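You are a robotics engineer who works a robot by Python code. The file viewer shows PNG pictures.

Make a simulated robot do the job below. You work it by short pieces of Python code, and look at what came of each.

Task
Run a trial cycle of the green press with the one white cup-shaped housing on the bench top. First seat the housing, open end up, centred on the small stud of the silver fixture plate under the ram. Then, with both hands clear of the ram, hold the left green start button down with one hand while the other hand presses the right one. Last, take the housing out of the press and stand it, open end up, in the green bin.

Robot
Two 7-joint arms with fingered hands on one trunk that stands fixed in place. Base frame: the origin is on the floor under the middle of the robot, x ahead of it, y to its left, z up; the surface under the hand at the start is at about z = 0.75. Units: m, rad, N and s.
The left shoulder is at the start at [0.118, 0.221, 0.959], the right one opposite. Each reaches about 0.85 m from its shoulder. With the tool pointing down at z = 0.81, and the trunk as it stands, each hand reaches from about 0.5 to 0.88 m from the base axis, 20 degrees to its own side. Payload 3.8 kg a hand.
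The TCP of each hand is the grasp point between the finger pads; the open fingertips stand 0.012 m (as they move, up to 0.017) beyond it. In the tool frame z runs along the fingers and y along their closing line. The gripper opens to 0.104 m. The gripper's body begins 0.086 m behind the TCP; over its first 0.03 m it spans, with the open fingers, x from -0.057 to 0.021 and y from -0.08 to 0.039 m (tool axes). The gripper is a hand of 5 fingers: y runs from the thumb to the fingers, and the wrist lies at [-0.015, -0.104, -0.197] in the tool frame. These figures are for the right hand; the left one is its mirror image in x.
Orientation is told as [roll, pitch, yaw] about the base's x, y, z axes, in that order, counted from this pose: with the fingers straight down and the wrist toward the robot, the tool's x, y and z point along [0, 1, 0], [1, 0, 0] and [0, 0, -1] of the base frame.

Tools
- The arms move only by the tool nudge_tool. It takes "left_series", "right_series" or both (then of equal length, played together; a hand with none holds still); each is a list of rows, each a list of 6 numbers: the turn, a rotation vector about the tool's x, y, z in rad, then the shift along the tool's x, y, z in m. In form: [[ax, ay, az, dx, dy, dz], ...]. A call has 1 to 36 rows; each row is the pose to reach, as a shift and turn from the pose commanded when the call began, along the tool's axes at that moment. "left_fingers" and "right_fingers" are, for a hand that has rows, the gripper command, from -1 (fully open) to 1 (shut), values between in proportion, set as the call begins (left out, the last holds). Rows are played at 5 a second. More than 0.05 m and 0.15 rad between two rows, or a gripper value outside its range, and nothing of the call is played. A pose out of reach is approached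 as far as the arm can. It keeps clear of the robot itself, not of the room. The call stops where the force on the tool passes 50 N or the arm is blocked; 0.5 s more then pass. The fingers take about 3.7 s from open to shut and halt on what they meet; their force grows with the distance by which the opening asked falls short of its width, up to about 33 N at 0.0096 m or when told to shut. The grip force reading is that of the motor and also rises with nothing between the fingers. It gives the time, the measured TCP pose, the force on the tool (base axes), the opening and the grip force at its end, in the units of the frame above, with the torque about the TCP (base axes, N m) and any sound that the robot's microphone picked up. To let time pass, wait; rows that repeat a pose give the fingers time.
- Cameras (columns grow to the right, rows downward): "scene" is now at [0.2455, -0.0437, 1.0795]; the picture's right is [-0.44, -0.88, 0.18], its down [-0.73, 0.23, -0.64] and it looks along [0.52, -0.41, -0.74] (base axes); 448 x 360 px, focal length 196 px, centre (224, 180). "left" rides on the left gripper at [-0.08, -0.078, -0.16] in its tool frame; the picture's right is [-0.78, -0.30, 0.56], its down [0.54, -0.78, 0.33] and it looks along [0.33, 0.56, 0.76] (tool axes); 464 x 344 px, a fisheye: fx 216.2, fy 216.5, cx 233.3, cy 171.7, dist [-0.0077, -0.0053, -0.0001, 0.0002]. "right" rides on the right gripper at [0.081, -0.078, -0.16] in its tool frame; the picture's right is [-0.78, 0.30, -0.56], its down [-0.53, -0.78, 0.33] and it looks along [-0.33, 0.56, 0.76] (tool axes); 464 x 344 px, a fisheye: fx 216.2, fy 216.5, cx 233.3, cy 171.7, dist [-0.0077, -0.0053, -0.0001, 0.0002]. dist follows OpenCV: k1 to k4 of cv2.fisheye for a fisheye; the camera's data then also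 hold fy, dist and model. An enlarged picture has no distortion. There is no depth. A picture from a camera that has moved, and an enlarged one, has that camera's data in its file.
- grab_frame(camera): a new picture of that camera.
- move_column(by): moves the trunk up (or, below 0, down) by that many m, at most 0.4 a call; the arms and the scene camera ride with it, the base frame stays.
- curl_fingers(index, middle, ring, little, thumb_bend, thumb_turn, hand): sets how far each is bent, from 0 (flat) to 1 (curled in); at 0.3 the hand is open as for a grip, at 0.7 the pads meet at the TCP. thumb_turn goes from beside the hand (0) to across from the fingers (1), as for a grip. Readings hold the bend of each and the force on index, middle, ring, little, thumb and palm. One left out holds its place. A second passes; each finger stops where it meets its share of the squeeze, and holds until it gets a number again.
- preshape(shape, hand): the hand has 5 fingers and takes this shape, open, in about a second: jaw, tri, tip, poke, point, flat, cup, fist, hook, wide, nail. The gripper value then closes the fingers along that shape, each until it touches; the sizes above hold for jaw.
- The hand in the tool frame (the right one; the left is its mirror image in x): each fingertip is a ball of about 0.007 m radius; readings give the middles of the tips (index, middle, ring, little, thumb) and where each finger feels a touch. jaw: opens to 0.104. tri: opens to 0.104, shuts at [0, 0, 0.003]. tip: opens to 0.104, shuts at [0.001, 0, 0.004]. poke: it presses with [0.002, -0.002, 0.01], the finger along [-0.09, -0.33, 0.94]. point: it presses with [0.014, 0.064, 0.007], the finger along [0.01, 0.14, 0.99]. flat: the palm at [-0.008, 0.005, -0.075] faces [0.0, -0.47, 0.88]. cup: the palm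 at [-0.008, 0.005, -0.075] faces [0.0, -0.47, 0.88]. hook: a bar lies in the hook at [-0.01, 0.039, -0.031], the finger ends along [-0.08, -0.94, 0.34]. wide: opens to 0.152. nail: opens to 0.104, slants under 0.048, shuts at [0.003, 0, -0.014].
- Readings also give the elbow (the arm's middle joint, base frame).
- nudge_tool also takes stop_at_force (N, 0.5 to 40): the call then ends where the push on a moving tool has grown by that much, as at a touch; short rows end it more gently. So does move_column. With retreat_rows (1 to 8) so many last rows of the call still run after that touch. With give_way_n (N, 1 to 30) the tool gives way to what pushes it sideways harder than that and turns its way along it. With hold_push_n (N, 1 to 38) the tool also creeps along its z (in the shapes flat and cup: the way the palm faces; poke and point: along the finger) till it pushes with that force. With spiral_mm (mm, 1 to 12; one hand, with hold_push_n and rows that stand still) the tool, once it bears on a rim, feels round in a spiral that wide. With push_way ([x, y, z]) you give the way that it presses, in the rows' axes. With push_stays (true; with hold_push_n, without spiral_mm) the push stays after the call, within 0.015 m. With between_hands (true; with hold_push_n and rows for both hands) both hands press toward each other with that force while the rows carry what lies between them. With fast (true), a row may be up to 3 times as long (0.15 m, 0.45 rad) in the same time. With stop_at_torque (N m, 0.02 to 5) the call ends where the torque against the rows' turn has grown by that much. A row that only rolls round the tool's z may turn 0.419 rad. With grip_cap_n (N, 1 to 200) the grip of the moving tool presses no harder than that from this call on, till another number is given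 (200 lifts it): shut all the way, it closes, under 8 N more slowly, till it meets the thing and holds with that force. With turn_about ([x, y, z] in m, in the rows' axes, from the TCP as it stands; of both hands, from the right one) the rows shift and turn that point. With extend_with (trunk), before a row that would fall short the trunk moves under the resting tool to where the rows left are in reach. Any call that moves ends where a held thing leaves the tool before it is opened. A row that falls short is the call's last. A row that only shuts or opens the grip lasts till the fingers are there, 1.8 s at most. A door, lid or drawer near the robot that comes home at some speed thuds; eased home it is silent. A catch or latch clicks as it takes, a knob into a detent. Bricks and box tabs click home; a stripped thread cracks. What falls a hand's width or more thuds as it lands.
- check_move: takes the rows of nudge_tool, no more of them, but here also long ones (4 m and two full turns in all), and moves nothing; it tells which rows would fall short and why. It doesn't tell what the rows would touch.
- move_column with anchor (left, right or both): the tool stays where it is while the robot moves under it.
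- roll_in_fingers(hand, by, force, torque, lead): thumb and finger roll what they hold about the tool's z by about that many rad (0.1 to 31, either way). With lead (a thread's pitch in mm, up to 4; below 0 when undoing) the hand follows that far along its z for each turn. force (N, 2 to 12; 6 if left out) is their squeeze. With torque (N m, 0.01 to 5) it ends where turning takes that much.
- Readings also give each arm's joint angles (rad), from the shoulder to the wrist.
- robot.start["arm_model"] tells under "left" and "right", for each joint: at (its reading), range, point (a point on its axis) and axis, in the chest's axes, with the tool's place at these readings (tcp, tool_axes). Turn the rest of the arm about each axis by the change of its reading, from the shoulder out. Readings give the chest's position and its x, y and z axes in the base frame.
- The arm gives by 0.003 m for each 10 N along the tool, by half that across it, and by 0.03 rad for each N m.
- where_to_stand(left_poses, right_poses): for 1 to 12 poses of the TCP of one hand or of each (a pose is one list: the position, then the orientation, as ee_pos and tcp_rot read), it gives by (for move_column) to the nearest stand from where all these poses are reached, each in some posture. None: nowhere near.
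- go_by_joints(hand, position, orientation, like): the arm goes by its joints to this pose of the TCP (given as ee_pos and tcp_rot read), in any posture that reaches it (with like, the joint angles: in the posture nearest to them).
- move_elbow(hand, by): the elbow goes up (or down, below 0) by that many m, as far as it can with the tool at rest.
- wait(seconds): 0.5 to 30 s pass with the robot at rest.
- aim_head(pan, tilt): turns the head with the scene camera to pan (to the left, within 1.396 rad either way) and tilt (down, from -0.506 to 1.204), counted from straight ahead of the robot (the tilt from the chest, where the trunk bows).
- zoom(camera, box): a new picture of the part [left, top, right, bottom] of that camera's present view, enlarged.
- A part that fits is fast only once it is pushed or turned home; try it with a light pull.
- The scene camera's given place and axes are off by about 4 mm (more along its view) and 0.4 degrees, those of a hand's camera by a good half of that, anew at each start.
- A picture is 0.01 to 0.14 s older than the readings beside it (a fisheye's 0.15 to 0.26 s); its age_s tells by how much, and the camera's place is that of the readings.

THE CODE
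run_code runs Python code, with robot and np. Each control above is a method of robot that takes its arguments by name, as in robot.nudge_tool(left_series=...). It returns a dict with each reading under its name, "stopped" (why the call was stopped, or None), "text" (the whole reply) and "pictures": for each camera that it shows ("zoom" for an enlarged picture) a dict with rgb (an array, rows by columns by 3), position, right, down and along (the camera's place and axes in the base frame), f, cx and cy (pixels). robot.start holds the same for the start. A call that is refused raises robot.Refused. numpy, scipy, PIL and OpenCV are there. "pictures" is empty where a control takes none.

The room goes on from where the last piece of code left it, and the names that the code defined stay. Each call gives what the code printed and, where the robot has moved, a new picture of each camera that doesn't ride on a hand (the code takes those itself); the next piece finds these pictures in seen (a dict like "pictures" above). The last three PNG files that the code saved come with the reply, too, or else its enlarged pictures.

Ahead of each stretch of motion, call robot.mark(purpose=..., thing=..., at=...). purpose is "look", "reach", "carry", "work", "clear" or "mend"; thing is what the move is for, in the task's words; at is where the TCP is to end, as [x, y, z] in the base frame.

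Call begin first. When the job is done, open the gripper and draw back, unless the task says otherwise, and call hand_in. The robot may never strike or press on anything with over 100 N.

Request:
begin()

```text
The code runs in /workdir/runs/start0.
time: 0.0
left_ee_pos: [0.4978, -0.0075, 1.0787]
left_tcp_rot: [0.001, 0.001, 0.001]
left_contact_force: [-0.5, 0.5, 0.1]
left_torque: [0.0, -0.01, -0.04]
left_finger_gap: 0.1038
left_gripper_force: 0.0
left_shape: jaw
left_bend: [0.3, 0.3, 0.3, 0.3, 0.3, 0.97]
left_finger forces: [0.0, 0.0, 0.0, 0.1, 0.1, 0.0]
left_fingertips: [[-0.0058, 0.0588, 0.0027], [0.0111, 0.0592, 0.0039], [0.028, 0.0595, 0.0], [0.0431, 0.0567, -0.0183], [0.0001, -0.059, 0.0019]]
left_joint angles: [2.403, 0.293, -1.072, 1.62, 1.375, -2.011, 1.234]
left_elbow: [0.3718, 0.2808, 1.0935]
right_ee_pos: [0.3229, -0.5016, 1.0569]
right_tcp_rot: [0.0, 0.0, 0.0]
right_contact_force: [0.5, 0.4, 0.3]
right_torque: [-0.02, -0.02, 0.0]
right_finger_gap: 0.1036
right_gripper_force: 0.1
right_shape: jaw
right_bend: [0.3, 0.3, 0.3, 0.3, 0.3, 0.97]
right_finger forces: [0.1, 0.0, 0.0, 0.0, 0.0, 0.1]
right_fingertips: [[0.006, 0.058, 0.0033], [-0.0108, 0.0592, 0.0041], [-0.0284, 0.0596, -0.0003], [-0.0432, 0.0575, -0.0193], [-0.0002, -0.0594, 0.0016]]
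right_joint angles: [-0.808, 1.339, 2.313, 1.813, 1.759, -2.011, 0.077]
right_elbow: [0.0666, -0.5099, 0.9626]
trunk travel left (down, up): [-0.067, 0.389]
chest position: [0.0813, -0.0005, 0.9737]
chest axes: [[0.9235, -0.0001, -0.3837], [0.0002, 1.0, 0.0001], [0.3837, -0.0002, 0.9235]]
head pan, tilt: [-0.494, 0.508]
at 0 s; pictures: scene
```

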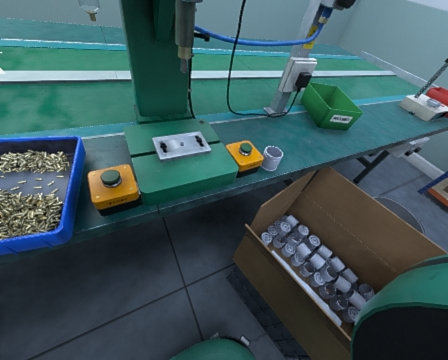

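```python
from PIL import Image
import json
s=robot.start
print({k:v for k,v in s.items() if k not in('pictures','text')})
p=s['pictures']['scene']
print({k:v for k,v in p.items() if k!='rgb'})
def save(p,name,scale=1):
    im=Image.fromarray(p['rgb'])
    if scale!=1: im=im.resize((int(im.width*scale),int(im.height*scale)),Image.LANCZOS)
    im.save(name)
save(p,'s0.png',3)
z1=robot.zoom(camera='scene',box=[130,90,300,226])['pictures']['zoom']
print({k:v for k,v in z1.items() if k!='rgb'},z1['rgb'].shape)
save(z1,'z1.png',2)
```

```text
{'stopped': None, 'time': 0.0, 'left_ee_pos': [0.4978, -0.0075, 1.0787], 'left_tcp_rot': [0.001, 0.001, 0.001], 'left_contact_force': [-0.5, 0.5, 0.1], 'left_torque': [0.0, -0.01, -0.04], 'left_finger_gap': 0.1038, 'left_gripper_force': 0.0, 'left_shape': 'jaw', 'left_bend': [0.3, 0.3, 0.3, 0.3, 0.3, 0.97], 'left_finger forces': [0.0, 0.0, 0.0, 0.1, 0.1, 0.0], 'left_fingertips': [[-0.0058, 0.0588, 0.0027], [0.0111, 0.0592, 0.0039], [0.028, 0.0595, 0.0], [0.0431, 0.0567, -0.0183], [0.0001, -0.059, 0.0019]], 'left_joint angles': [2.403, 0.293, -1.072, 1.62, 1.375, -2.011, 1.234], 'left_elbow': [0.3718, 0.2808, 1.0935], 'right_ee_pos': [0.3229, -0.5016, 1.0569], 'right_tcp_rot': [0.0, 0.0, 0.0], 'right_contact_force': [0.5, 0.4, 0.3], 'right_torque': [-0.02, -0.02, 0.0], 'right_finger_gap': 0.1036, 'right_gripper_force': 0.1, 'right_shape': 'jaw', 'right_bend': [0.3, 0.3, 0.3, 0.3, 0.3, 0.97], 'right_finger forces': [0.1, 0.0, 0.0, 0.0, 0.0, 0.1], 'right_fingertips': [[0.006, 0.058, 0.0033], [-0.0108, 0.0592, 0.0041], [-0.0284, 0.0596, -0.0003], [-0.0432, 0.0575, -0.0193], [-0.0002, -0.0594, 0.0016]], 'right_joint angles': [-0.808, 1.339, 2.313, 1.813, 1.759, -2.011, 0.077], 'right_elbow': [0.0666, -0.5099, 0.9626], 'trunk travel left (down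, up)': [-0.067, 0.389], 'chest position': [0.0813, -0.0005, 0.9737], 'chest axes': [[0.9235, -0.0001, -0.3837], [0.0002, 1.0, 0.0001], [0.3837, -0.0002, 0.9235]], 'head pan, tilt': [-0.494, 0.508], 'arm_model': {'left': {'at': [2.40262, 0.29391, -1.07233, 1.62036, 1.37549, -2.0101, 1.23395], 'range': [[-1.15192, 2.96706], [-0.40143, 2.56563], [-2.56563, 2.56563], [0.03491, 2.51327], [-2.86234, 2.86234], [-2.00713, 2.00713], [-3.00197, 3.00197]], 'point': [[0.0396, 0.1522, 0.0001], [0.0396, 0.2212, 0.0001], [0.0961, 0.2466, 0.0621], [0.2224, 0.2809, 0.2219], [0.2187, 0.1986, 0.2933], [0.171, 0.0082, 0.3991], [0.2184, 0.0082, 0.3712]], 'axis': [[0.0, -1.0, 0.0001], [-0.7394, 0.0001, 0.6733], [-0.6444, -0.2897, -0.7077], [0.7426, -0.4577, -0.4889], [0.2141, 0.8539, -0.4743], [-0.4784, -0.3317, -0.8131], [-0.8619, -0.0002, 0.5072]], 'slides': [False, False, False, False, False, False, False], 'tcp': [0.343, -0.0068, 0.2569], 'tool_axes': [[-0.0008, 1.0, -0.001], [0.9237, 0.0012, 0.3831], [0.3831, -0.0006, -0.9237]]}, 'right': {'at': [-0.80826, 1.33919, 2.31204, 1.81427, 1.75929, -2.0101, 0.07767], 'range': [[-1.15192, 2.96706], [-0.40143, 2.56563], [-2.56563, 2.56563], [0.03491, 2.51327], [-2.86234, 2.86234], [-2.00713, 2.00713], [-3.00197, 3.00197]], 'point': [[0.0396, -0.152, 0.0002], [0.0396, -0.221, 0.0002], [0.0251, -0.3063, -0.0137], [-0.0073, -0.5102, -0.017], [-0.0022, -0.532, 0.0897], [0.0181, -0.5163, 0.3113], [0.0655, -0.5163, 0.2834]], 'axis': [[0.0, -1.0, 0.0001], [-0.691, 0.0001, 0.7228], [-0.166, -0.9733, -0.1586], [-0.9847, 0.1551, 0.079], [0.0908, 0.0704, 0.9934], [0.0386, -0.997, 0.0671], [0.862, -0.0007, -0.5068]], 'slides': [False, False, False, False, False, False, False], 'tcp': [0.1902, -0.5014, 0.1691], 'tool_axes': [[0.0007, 1.0, -0.0002], [0.9236,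 -0.0005, 0.3834], [0.3834, -0.0005, -0.9236]]}}}
{'position': array([ 0.2455, -0.0437,  1.0795]), 'right': array([-0.4378, -0.8805,  0.1817]), 'down': array([-0.7307,  0.2306, -0.6426]), 'along': array([ 0.5239, -0.4141, -0.7443]), 'f': 195.7, 'cx': 224.0, 'cy': 180.0, 'age_s': 0.041}
{'position': array([ 0.2455, -0.0437,  1.0795]), 'right': array([-0.4378, -0.8805,  0.1817]), 'down': array([-0.7307,  0.2306, -0.6426]), 'along': array([ 0.5239, -0.4141, -0.7443]), 'f': 515.7, 'cx': 247.7, 'cy': 238.0, 'age_s': 0.041} (360, 448, 3)
at 0 s; pictures: s0.png, z1.png
```

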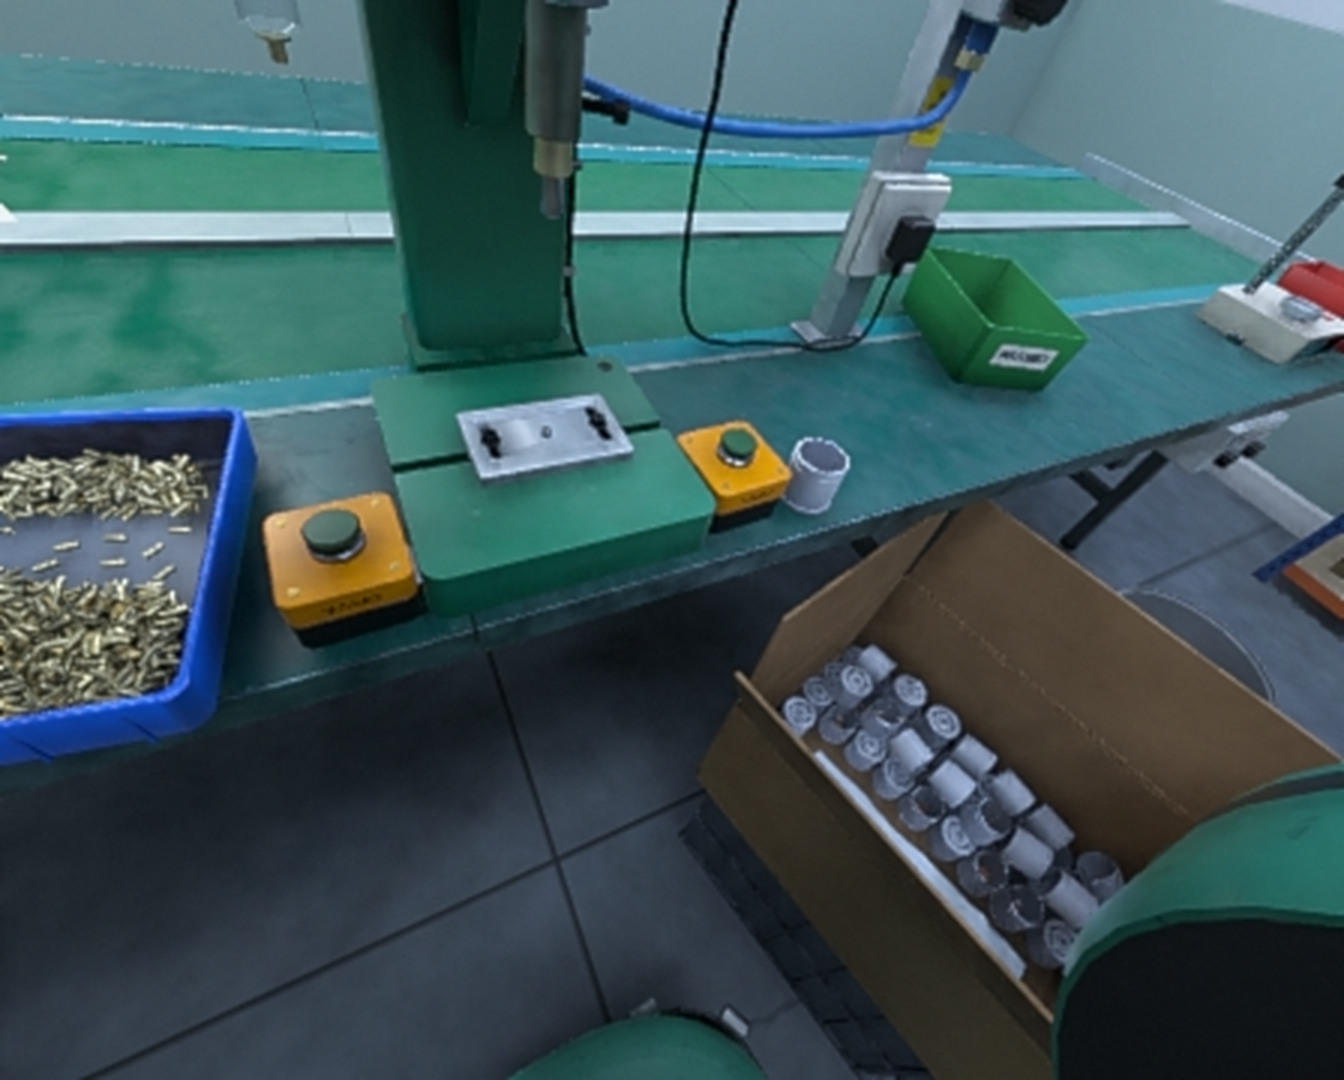

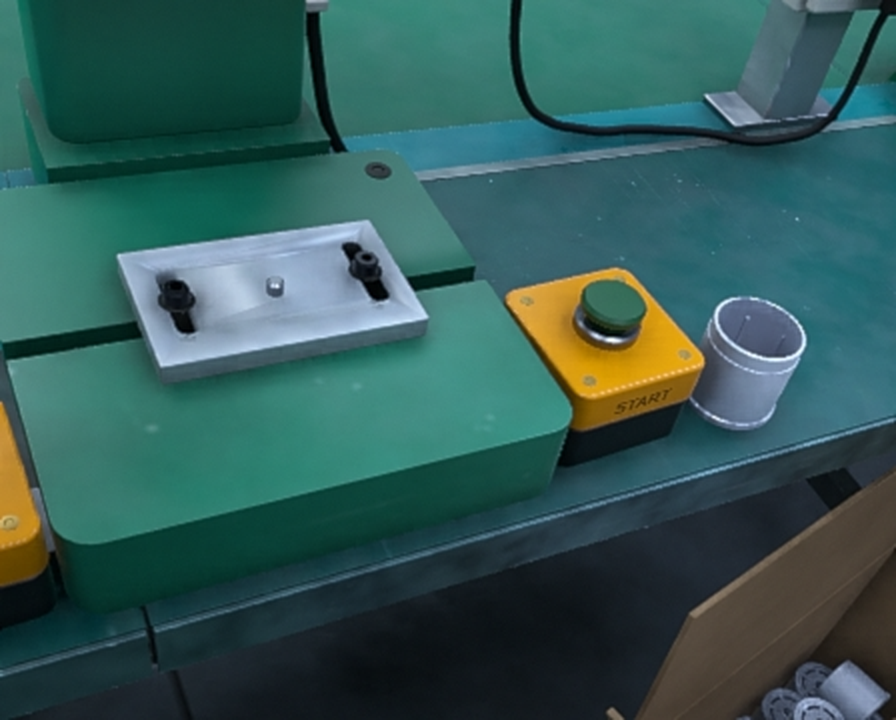

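```python
S0=p
def zoom(box,cam='scene'): return robot.zoom(camera=cam,box=box)['pictures']['zoom']
def grab(cam): 
    r=robot.grab_frame(camera=cam); return r['pictures'][cam]
zH=zoom([245,135,301,180]); save(zH,'zH.png',2)
L0=grab('left');R0=grab('right')
save(L0,'L0.png',2);save(R0,'R0.png',2)
for q in (zH,L0,R0): print({k:v for k,v in q.items() if k!='rgb'})
```

```text
{'position': array([ 0.2455, -0.0437,  1.0795]), 'right': array([-0.4378, -0.8805,  0.1817]), 'down': array([-0.7307,  0.2306, -0.6426]), 'along': array([ 0.5239, -0.4141, -0.7443]), 'f': 1565.4, 'cx': -168.0, 'cy': 360.0, 'age_s': 0.041}
{'position': array([ 0.4188, -0.0875,  1.239 ]), 'right': array([-0.2955, -0.7759, -0.5574]), 'down': array([-0.7769,  0.5347, -0.3325]), 'along': array([ 0.5559,  0.3349, -0.7608]), 'f': 216.2, 'cx': 233.3, 'cy': 171.7, 'fy': 216.5, 'dist': array([-0.0077, -0.0053, -0.0001,  0.0002]), 'model': 'fisheye', 'age_s': 0.203}
{'position': array([ 0.2439, -0.4219,  1.2157]), 'right': array([ 0.2961, -0.7759,  0.557 ]), 'down': array([-0.7774, -0.5346, -0.3314]), 'along': array([ 0.5549, -0.3349, -0.7616]), 'f': 216.2, 'cx': 233.3, 'cy': 171.7, 'fy': 216.5, 'dist': array([-0.0077, -0.0053, -0.0001,  0.0002]), 'model': 'fisheye', 'age_s': 0.233}
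at 0 s; pictures: zH.png, L0.png, R0.png
```

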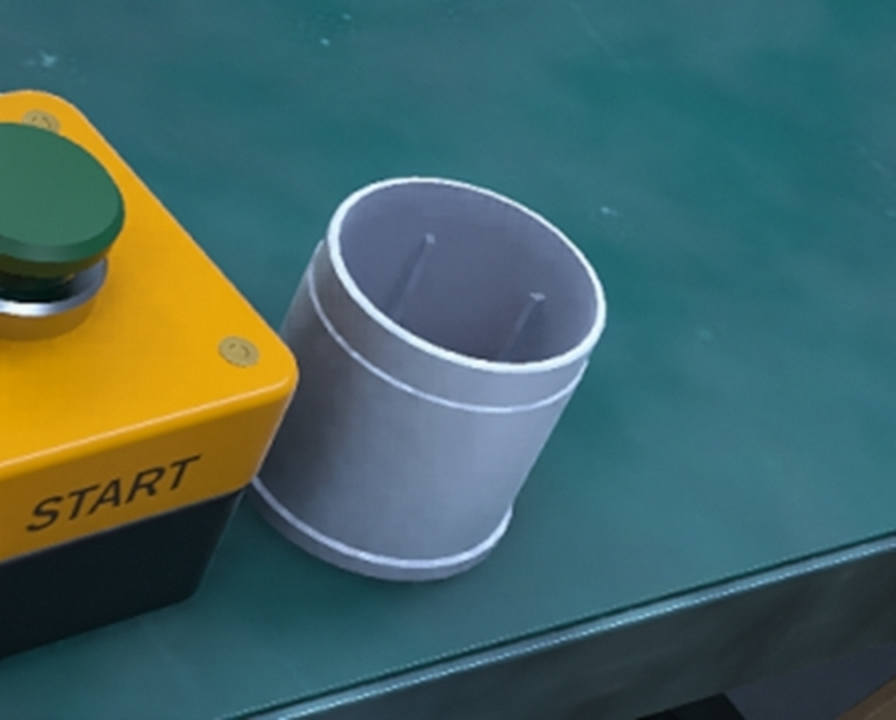

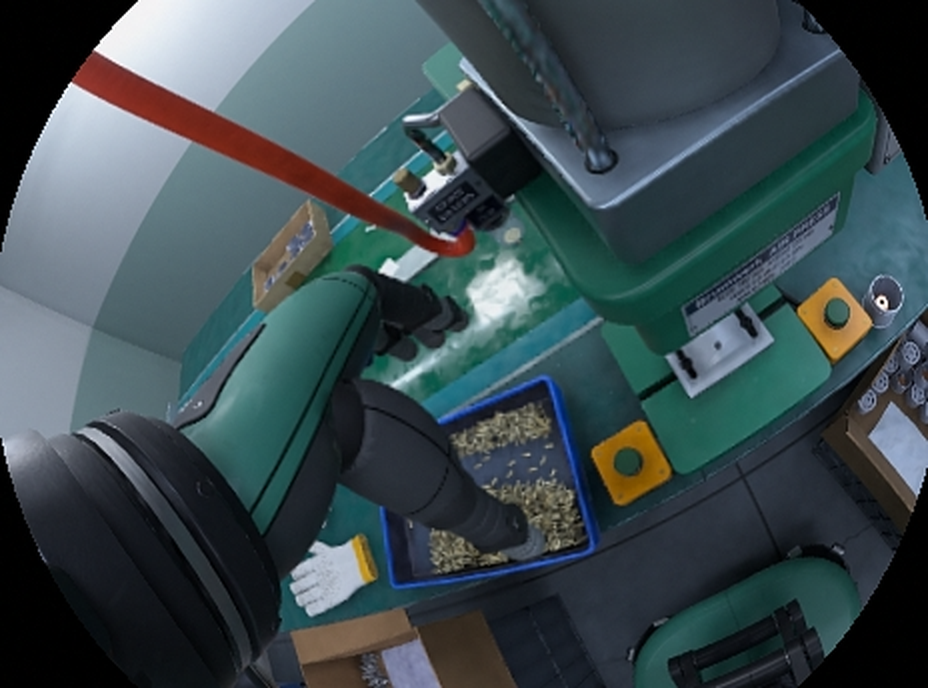

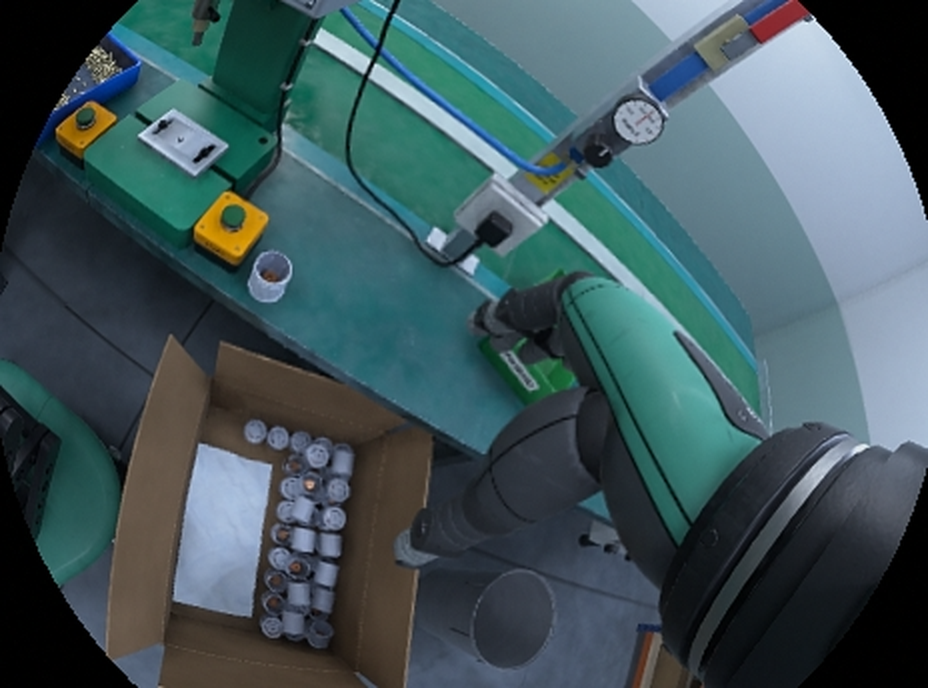

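```python
zPs=zoom([146,118,218,176]); save(zPs,'a.png',2)
zPl=zoom([325,145,395,200],'left'); save(zPl,'b.png',2)
zPr=zoom([60,45,124,95],'right'); save(zPr,'c.png',2)
for q in (zPs,zPl,zPr): print({k:v for k,v in q.items() if k!='rgb'},q['rgb'].shape)
```

```text
{'position': array([ 0.2455, -0.0437,  1.0795]), 'right': array([-0.4378, -0.8805,  0.1817]), 'down': array([-0.7307,  0.2306, -0.6426]), 'along': array([ 0.5239, -0.4141, -0.7443]), 'f': 1214.5, 'cx': 484.7, 'cy': 384.8, 'age_s': 0.041} (360, 448, 3)
{'position': array([ 0.4188, -0.0875,  1.239 ]), 'right': array([-0.2955, -0.7759, -0.5574]), 'down': array([-0.7769,  0.5347, -0.3325]), 'along': array([ 0.5559,  0.3349, -0.7608]), 'f': 943.8, 'cx': -426.8, 'cy': 227.2, 'age_s': 0.203} (464, 464, 3)
{'position': array([ 0.2439, -0.4219,  1.2157]), 'right': array([ 0.2961, -0.7759,  0.557 ]), 'down': array([-0.7774, -0.5346, -0.3314]), 'along': array([ 0.5549, -0.3349, -0.7616]), 'f': 673.4, 'cx': 857.2, 'cy': 682.7, 'age_s': 0.233} (464, 464, 3)
at 0 s; pictures: a.png, b.png, c.png
```

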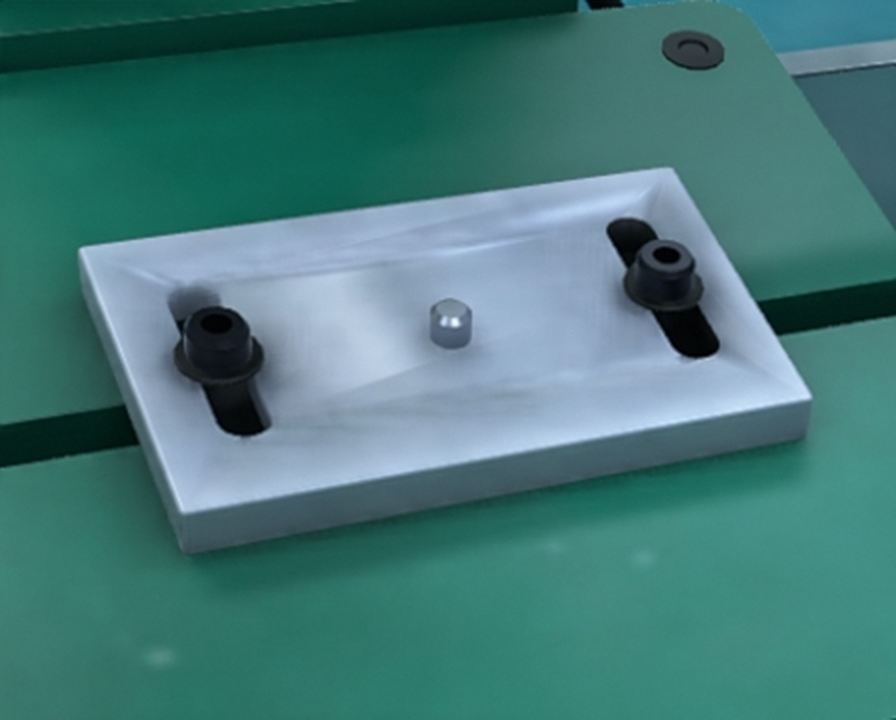

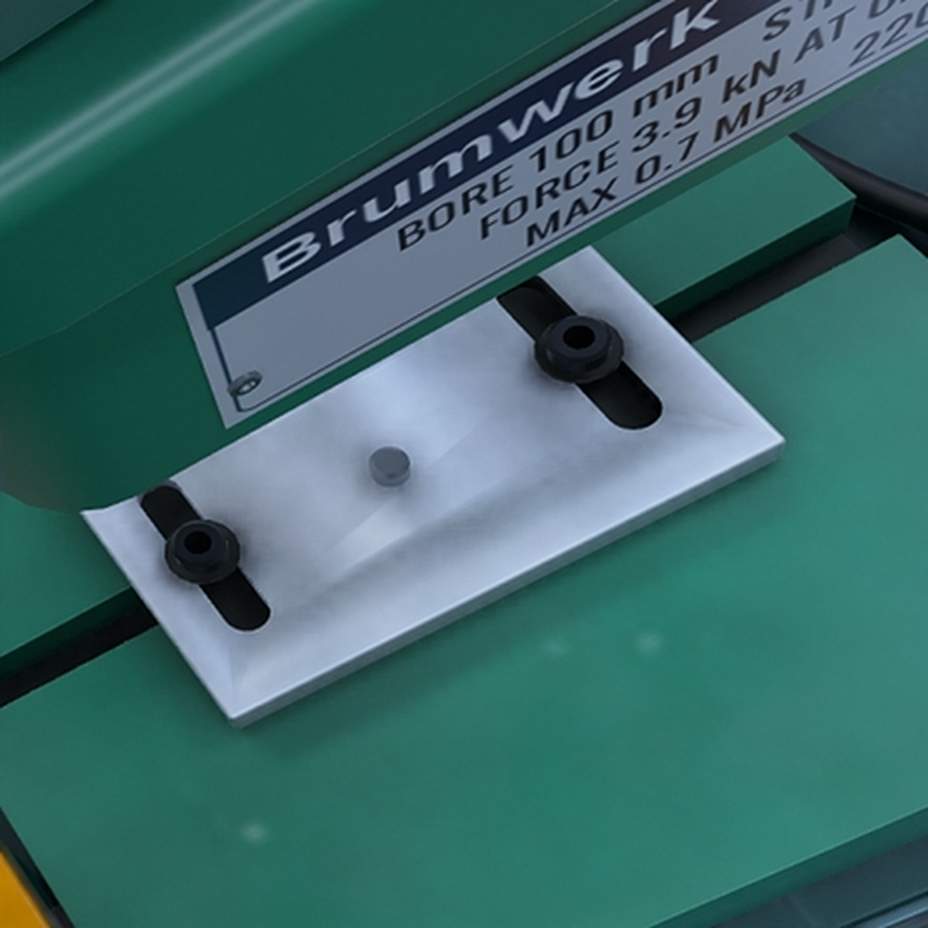

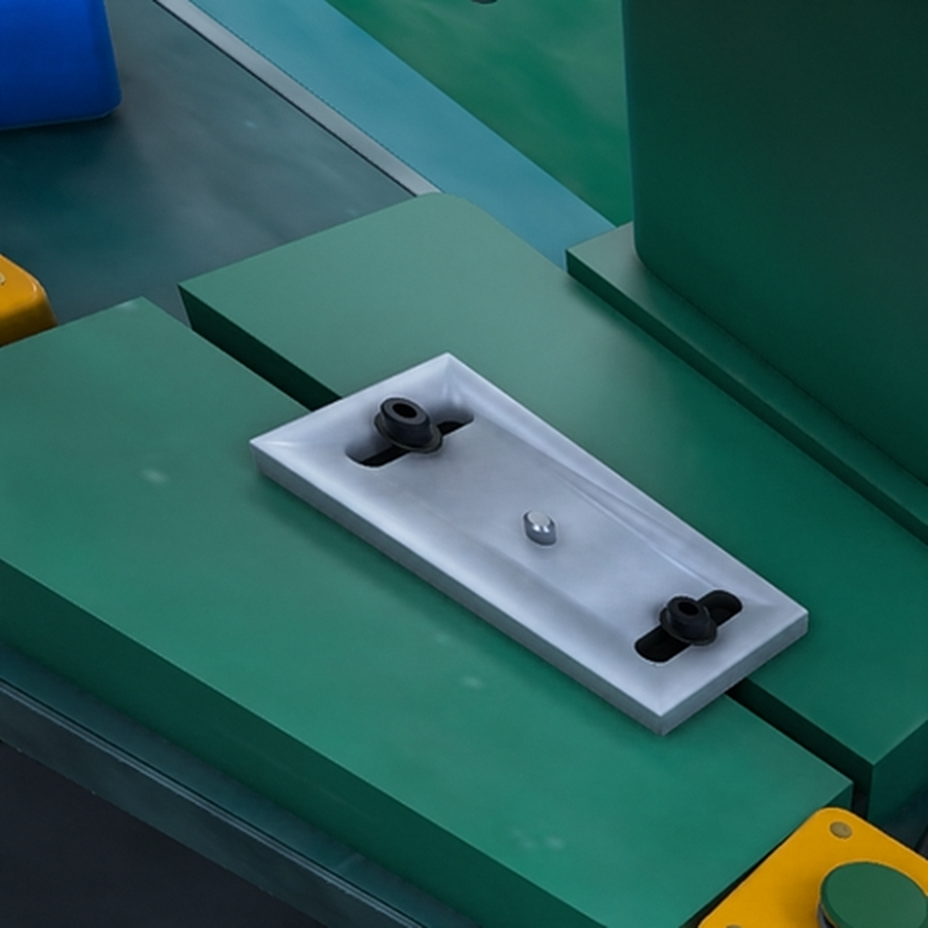

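```python
import cv2
np.set_printoptions(precision=4,suppress=True)
def ray(p,u,v,sc=2):
    # u,v in the saved (scaled) picture
    u=(u+0.5)/sc-0.5; v=(v+0.5)/sc-0.5
    if p.get('model')=='fisheye':
        K=np.array([[p['f'],0,p['cx']],[0,p['fy'],p['cy']],[0,0,1.]])
        xd=(u-p['cx'])/p['f']; yd=(v-p['cy'])/p['fy']; td=np.hypot(xd,yd); t=td; k=p['dist']
        for _ in range(30): t=td/(1+k[0]*t**2+k[1]*t**4+k[2]*t**6+k[3]*t**8)
        c=np.array([np.sin(t)*xd/td,np.sin(t)*yd/td,np.cos(t)])
    else:
        c=np.array([(u-p['cx'])/p['f'],(v-p['cy'])/p.get('fy',p['f']),1.])
    d=c[0]*np.array(p['right'])+c[1]*np.array(p['down'])+c[2]*np.array(p['along'])
    return np.array(p['position'],float),d/np.linalg.norm(d)
def proj(p,X,sc=2):
    d=np.array(X)-p['position']; c=np.stack([d@p['right'],d@p['down'],d@p['along']],-1)
    if p.get('model')=='fisheye':
        r=np.hypot(c[...,0],c[...,1]); t=np.arctan2(r,c[...,2]);k=p['dist']
        td=t*(1+k[0]*t**2+k[1]*t**4+k[2]*t**6+k[3]*t**8)
        u=p['cx']+p['f']*td*c[...,0]/r; v=p['cy']+p['fy']*td*c[...,1]/r
    else:
        u=p['cx']+p['f']*c[...,0]/c[...,2]; v=p['cy']+p.get('fy',p['f'])*c[...,1]/c[...,2]
    return np.stack([(u+.5)*sc-.5,(v+.5)*sc-.5],-1)
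def tri(*obs):
    A=np.zeros((3,3));b=np.zeros(3);rs=[ray(*o) for o in obs]
    for o,d in rs:
        M=np.eye(3)-np.outer(d,d);A+=M;b+=M@o
    X=np.linalg.solve(A,b)
    return X,np.array([np.linalg.norm(np.cross(X-o,d)) for o,d in rs])
def onz(p,u,v,z,sc=2):
    o,d=ray(p,u,v,sc); return o+d*(z-o[2])/d[2]
pts={
'stud':[(zPs,451,309),(zPl,390,463),(zPr,538,520)],
'FL':[(zPs,182,514),(zPl,231,717),(zPr,250,441)],
'FR':[(zPs,811,398),(zPl,784,438),(zPr,661,714)],
'BR':[(zPs,672,168),(zPr,807,611)],
'BL':[(zPs,79,248),(zPr,447,352)],
'boltL':[(zPs,215,323),(zPl,198,541),(zPr,403,409)],
'boltR':[(zPs,667,255),(zPl,579,336),(zPr,686,607)],
'spot1':[(zPs,160,657),(zPl,255,831),(zPr,153,476)],
'spot2':[(zPs,643,558),(zPl,650,642),(zPr,472,682)],
}
for k,o in pts.items(): print(k,*tri(*o))
zHr=zoom([95,90,160,155],'right'); save(zHr,'a.png',2)
zHl=zoom([395,125,460,190],'left'); save(zHl,'b.png',2)
zHs=zoom([220,130,292,188]); save(zHs,'c.png',2)
```

```text
stud [ 0.5548 -0.1542  0.807 ] [0.0015 0.0009 0.0022]
FL [ 0.5262 -0.1016  0.7999] [0.0012 0.001  0.0022]
FR [ 0.5261 -0.2089  0.8005] [0.0011 0.0011 0.0018]
BR [ 0.5893 -0.2092  0.8025] [0.0015 0.0015]
BL [ 0.5899 -0.1019  0.802 ] [0.0018 0.0018]
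boltL [ 0.5587 -0.1161  0.8087] [0.0013 0.0011 0.0023]
boltR [ 0.5583 -0.1941  0.8091] [0.0012 0.0013 0.0022]
spot1 [ 0.5062 -0.0926  0.7904] [0.0014 0.0011 0.0024]
spot2 [ 0.506  -0.171   0.7907] [0.0012 0.0011 0.0021]
at 0 s; pictures: a.png, b.png, c.png
```

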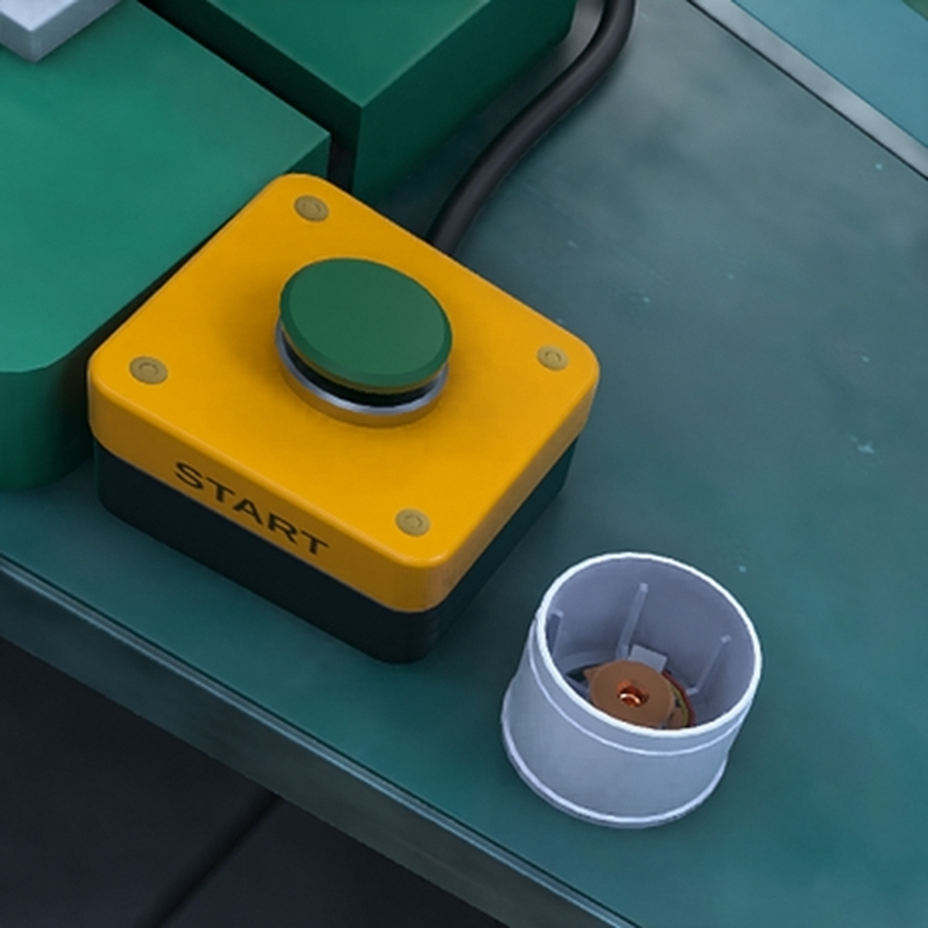

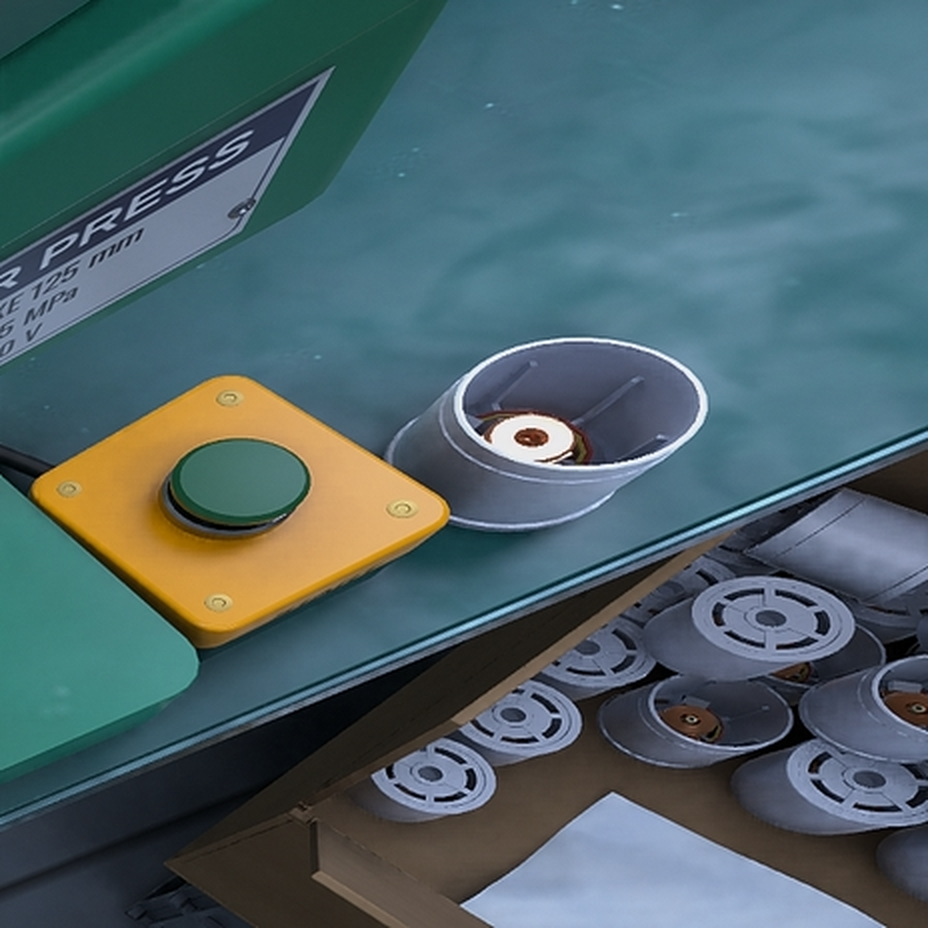

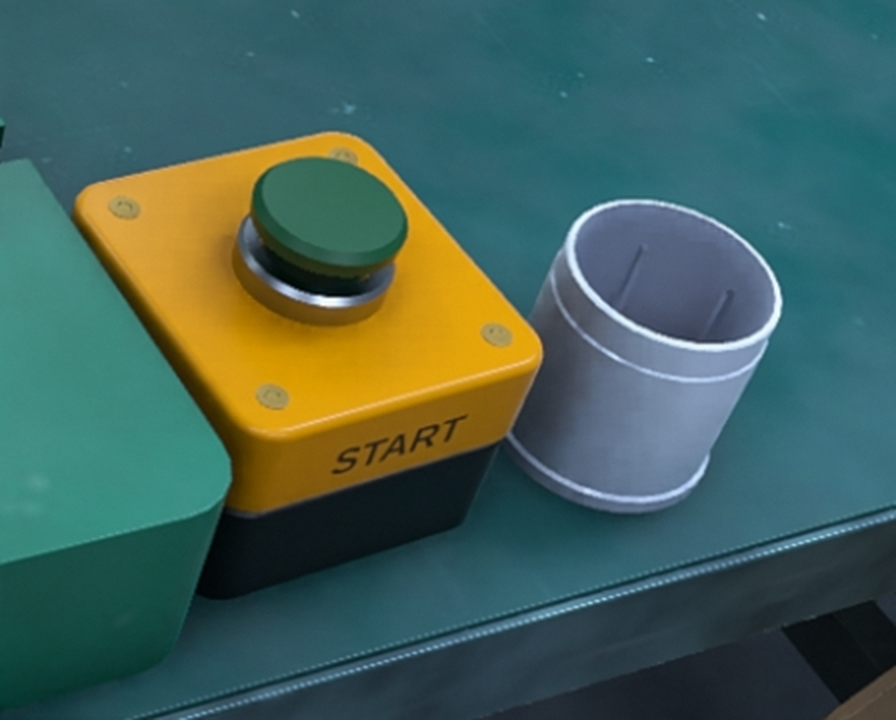

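```python
pts2={
'scrBL':[(zHs,124,207),(zHl,69,489),(zHr,311,208)],
'scrFL':[(zHs,272,397),(zHl,218,603),(zHr,148,369)],
'scrFR':[(zHs,497,335),(zHl,402,509),(zHr,412,522)],
'scrBR':[(zHl,230,398),(zHr,552,357)],
'btnR':[(zHs,330,205),(zHl,240,477),(zHr,366,317)],
'rim':[(zHs,673,274),(zHl,581,403),(zHr,649,642)],
'speck':[(zHs,348,108),(zHl,271,358),(zHr,644,300)],
'speck2':[(zHs,784,225),(zHl,676,214),(zHr,862,446)],
'brass':[(zHl,531,436),(zHr,631,695)],
}
for k,o in pts2.items(): print(k,*tri(*o))
zRs=zoom([130,0,242,90]); save(zRs,'a.png',2)
zRr=zoom([70,0,170,75],'right'); save(zRr,'b.png',2)
zBs=zoom([280,65,375,141]); save(zBs,'c.png',2)
```

```text
scrBL [ 0.5318 -0.2595  0.7944] [0.0014 0.0013 0.0019]
scrFL [ 0.4802 -0.2623  0.7939] [0.0013 0.0014 0.0016]
scrFR [ 0.4825 -0.3122  0.7942] [0.0016 0.0018 0.0016]
scrBR [ 0.5352 -0.3091  0.7918] [0.001 0.001]
btnR [ 0.5074 -0.2857  0.8099] [0.0014 0.0015 0.002 ]
rim [ 0.4884 -0.359   0.7938] [0.0012 0.0015 0.0013]
speck [ 0.5427 -0.317   0.8048] [0.0045 0.0049 0.0066]
speck2 [ 0.5093 -0.379   0.8246] [0.031  0.0102 0.0233]
brass [ 0.4902 -0.3594  0.7669] [0.0014 0.0014]
at 0 s; pictures: a.png, b.png, c.png
```

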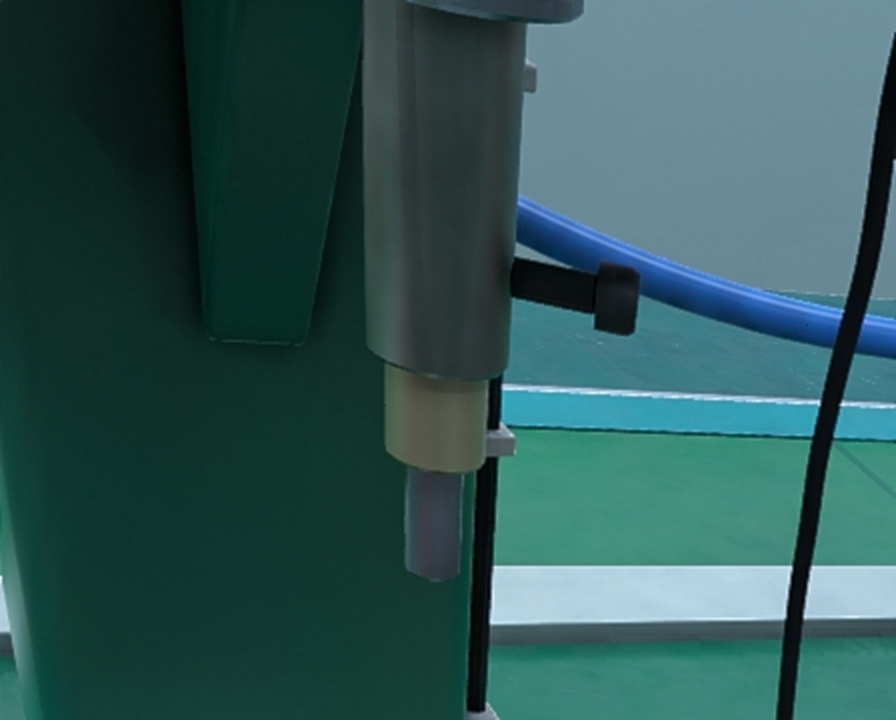

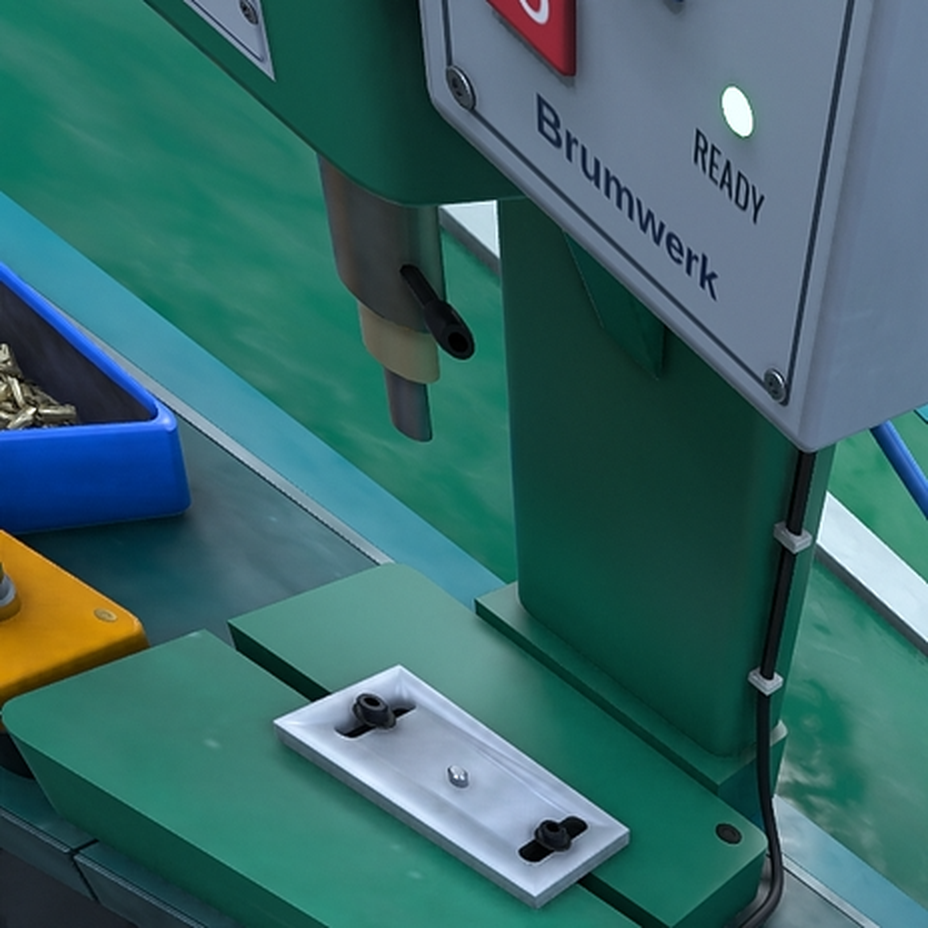

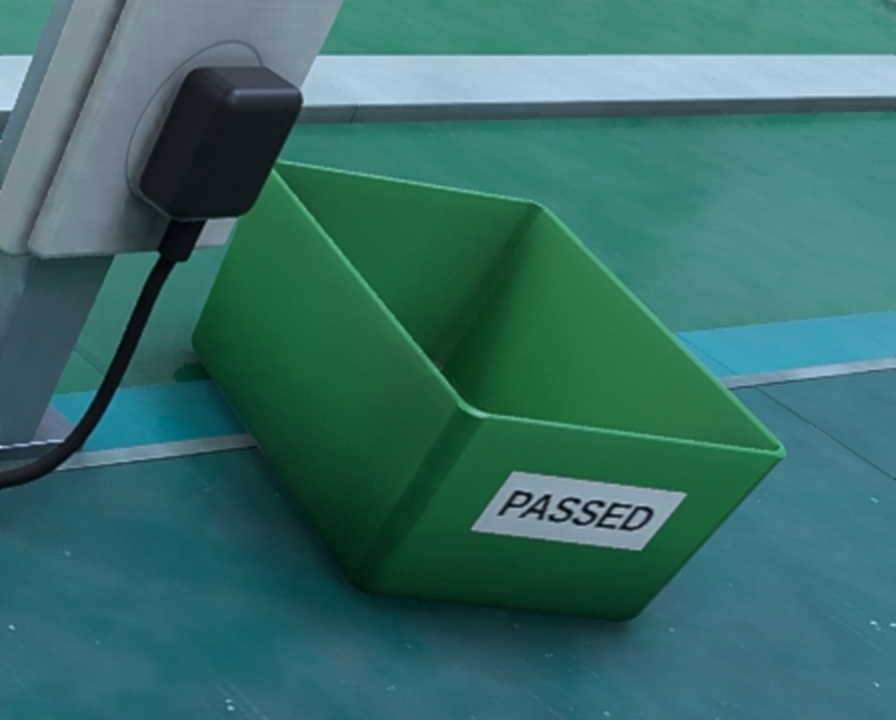

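```python
print('ramtip',*tri((zRs,432,572),(zRr,411,428)))
print('screw',*tri((zRs,634,300),(zRr,457,340)))
print('ram body bottom',*tri((zRs,436,355),(zRr,391,295)))
zBr=zoom([215,110,315,215],'right'); save(zBr,'a.png',2)
zLs=zoom([80,155,152,220]); save(zLs,'b.png',2)
zLl=zoom([285,200,345,260],'left'); save(zLl,'c.png',2)
```

```text
ramtip [ 0.5536 -0.154   0.949 ] [0.0019 0.0019]
screw [ 0.5391 -0.1838  0.999 ] [0.0024 0.0024]
ram body bottom [ 0.5532 -0.1536  0.9851] [0.0022 0.0022]
at 0 s; pictures: a.png, b.png, c.png
```

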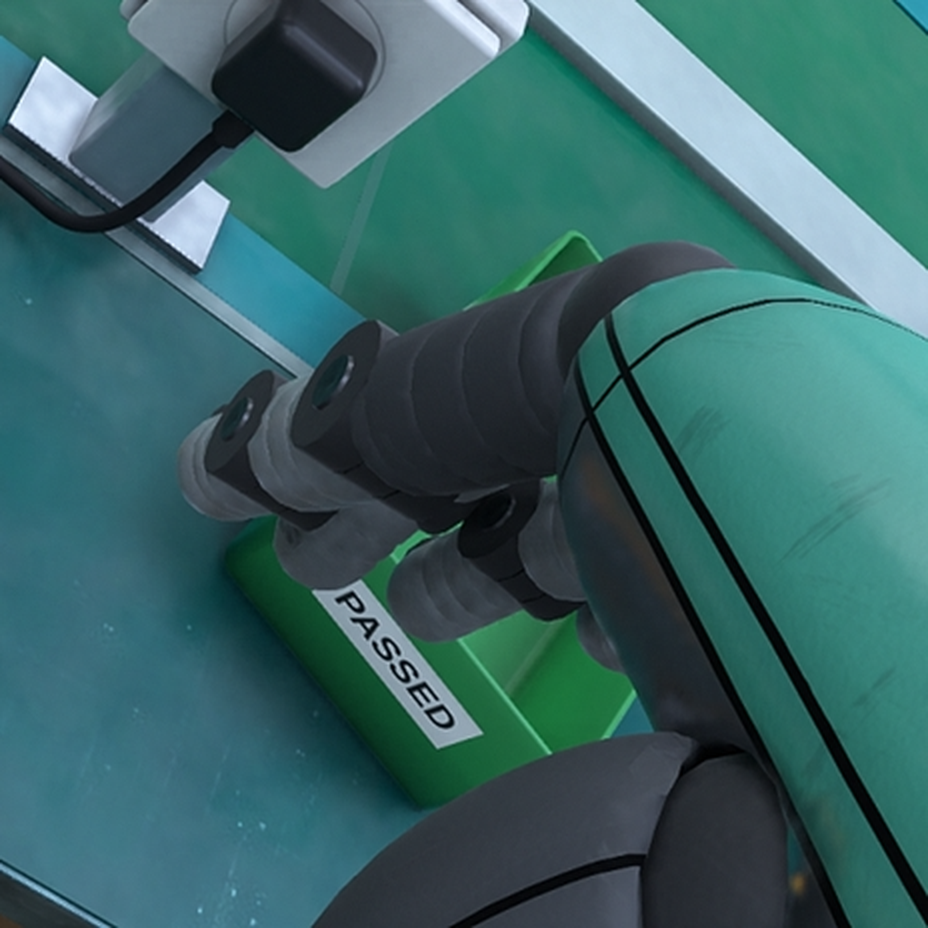

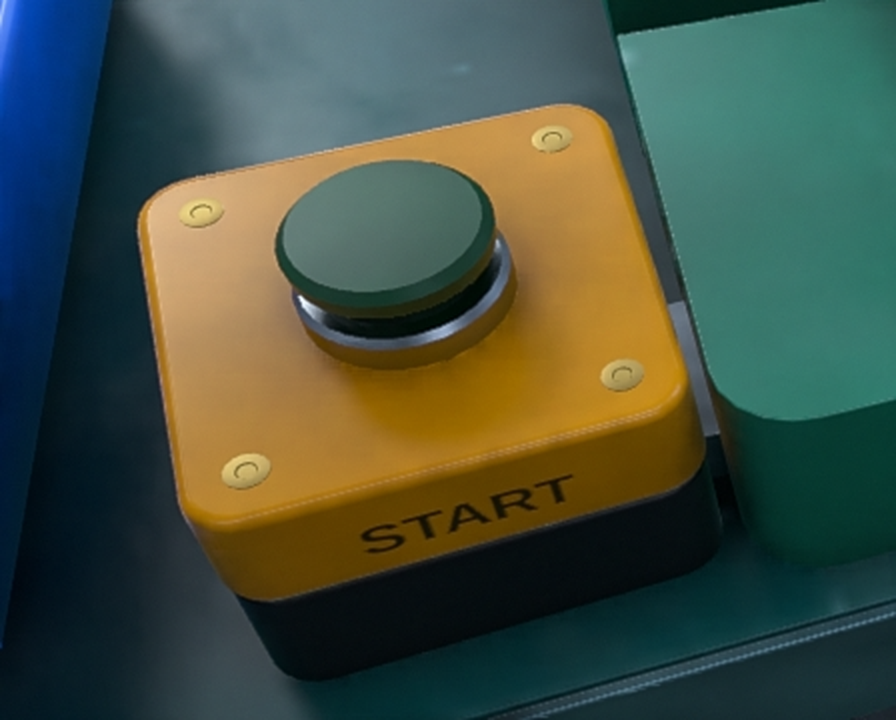

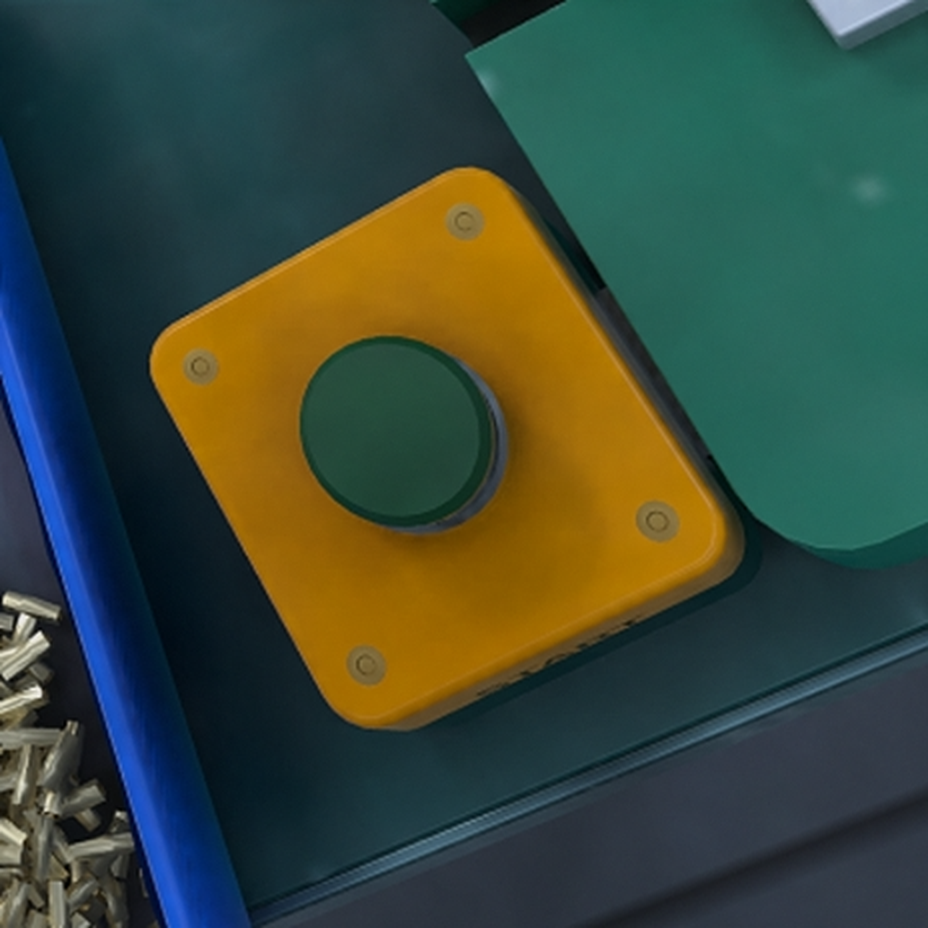

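```python
print('btnL',*tri((zLs,385,227),(zLl,395,430)))
for a,b in [((201,213),(201,367)),((552,139),(465,221)),((622,375),(657,521)),((246,470),(366,664))]:
    print('scr',*tri((zLs,*a),(zLl,*b)))
print('labelTR',*tri((zBs,687,492),(zBr,484,734)))
print('labelBR',*tri((zBs,641,550),(zBr,438,749)))
print('binFRbot',*tri((zBs,632,621),(zBr,422,808)))
print('binFLbot',*tri((zBs,362,592),(zBr,224,565)))
print('binBLtop',*tri((zBs,275,160),(zBr,575,231)))
print('sockBR',*tri((zBs,228,245),(zBr,324,188)))
for z in (0.83,0.835,0.84):
  print(z,[onz(zBs,*q,z) for q in [(275,160),(537,203),(784,452),(470,414)]])
print([onz(zBs,*q,0.75) for q in [(193,343),(362,592),(632,621)]])
# housing: rim and foot
for z in (0.794,):
    print([onz(zH,*q,z) for q in [(328,235),(420,177),(606,315),(510,373)]])
for z in (0.745,0.75):
    print([onz(zH,*q,z) for q in [(255,502),(310,553),(410,582),(480,565),(512,520)]])
save(zoom([330,20,464,170],'left'),'a.png',2)
save(zoom([85,0,215,50],'right'),'b.png',2)
```

```text
btnL [ 0.5015 -0.0148  0.8105] [0.0009 0.0009]
scr [0.5267 0.0112 0.7951] [0.0008 0.0008]
scr [ 0.5286 -0.0388  0.795 ] [0.0005 0.0005]
scr [ 0.477  -0.0403  0.7943] [0.0006 0.0006]
scr [0.4753 0.0096 0.7946] [0.0009 0.0009]
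labelTR [ 0.5453 -0.723   0.8139] [0.0001 0.0001]
labelBR [ 0.5466 -0.7239  0.79  ] [0.0005 0.0005]
binFRbot [ 0.5426 -0.7447  0.76  ] [0.001 0.001]
binFLbot [ 0.5835 -0.6419  0.7576] [0. 0.]
binBLtop [ 0.7442 -0.6936  0.8356] [0. 0.]
sockBR [ 0.6641 -0.5873  0.8465] [0.0002 0.0002]
0.83 [array([ 0.7555, -0.7084,  0.83  ]), array([ 0.7126, -0.8201,  0.83  ]), array([ 0.5392, -0.7521,  0.83  ]), array([ 0.5808, -0.6338,  0.83  ])]
0.835 [array([ 0.7453, -0.6951,  0.835 ]), array([ 0.7033, -0.8045,  0.835 ]), array([ 0.5333, -0.7379,  0.835 ]), array([ 0.5741, -0.622 ,  0.835 ])]
0.84 [array([ 0.7351, -0.6818,  0.84  ]), array([ 0.6939, -0.789 ,  0.84  ]), array([ 0.5274, -0.7237,  0.84  ]), array([ 0.5674, -0.6102,  0.84  ])]
[array([ 0.7602, -0.7202,  0.75  ]), array([ 0.5915, -0.6561,  0.75  ]), array([ 0.5505, -0.7658,  0.75  ])]
[array([ 0.5019, -0.3435,  0.794 ]), array([ 0.5098, -0.3669,  0.794 ]), array([ 0.4747, -0.3774,  0.794 ]), array([ 0.4682, -0.3537,  0.794 ])]
[array([ 0.4931, -0.3435,  0.745 ]), array([ 0.4806, -0.3461,  0.745 ]), array([ 0.4703, -0.359 ,  0.745 ]), array([ 0.4699, -0.3731,  0.745 ]), array([ 0.4768, -0.385 ,  0.745 ])]
[array([ 0.4894, -0.3391,  0.75  ]), array([ 0.4771, -0.3416,  0.75  ]), array([ 0.4669, -0.3543,  0.75  ]), array([ 0.4665, -0.3682,  0.75  ]), array([ 0.4733, -0.3799,  0.75  ])]
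at 0 s; pictures: a.png, b.png
```

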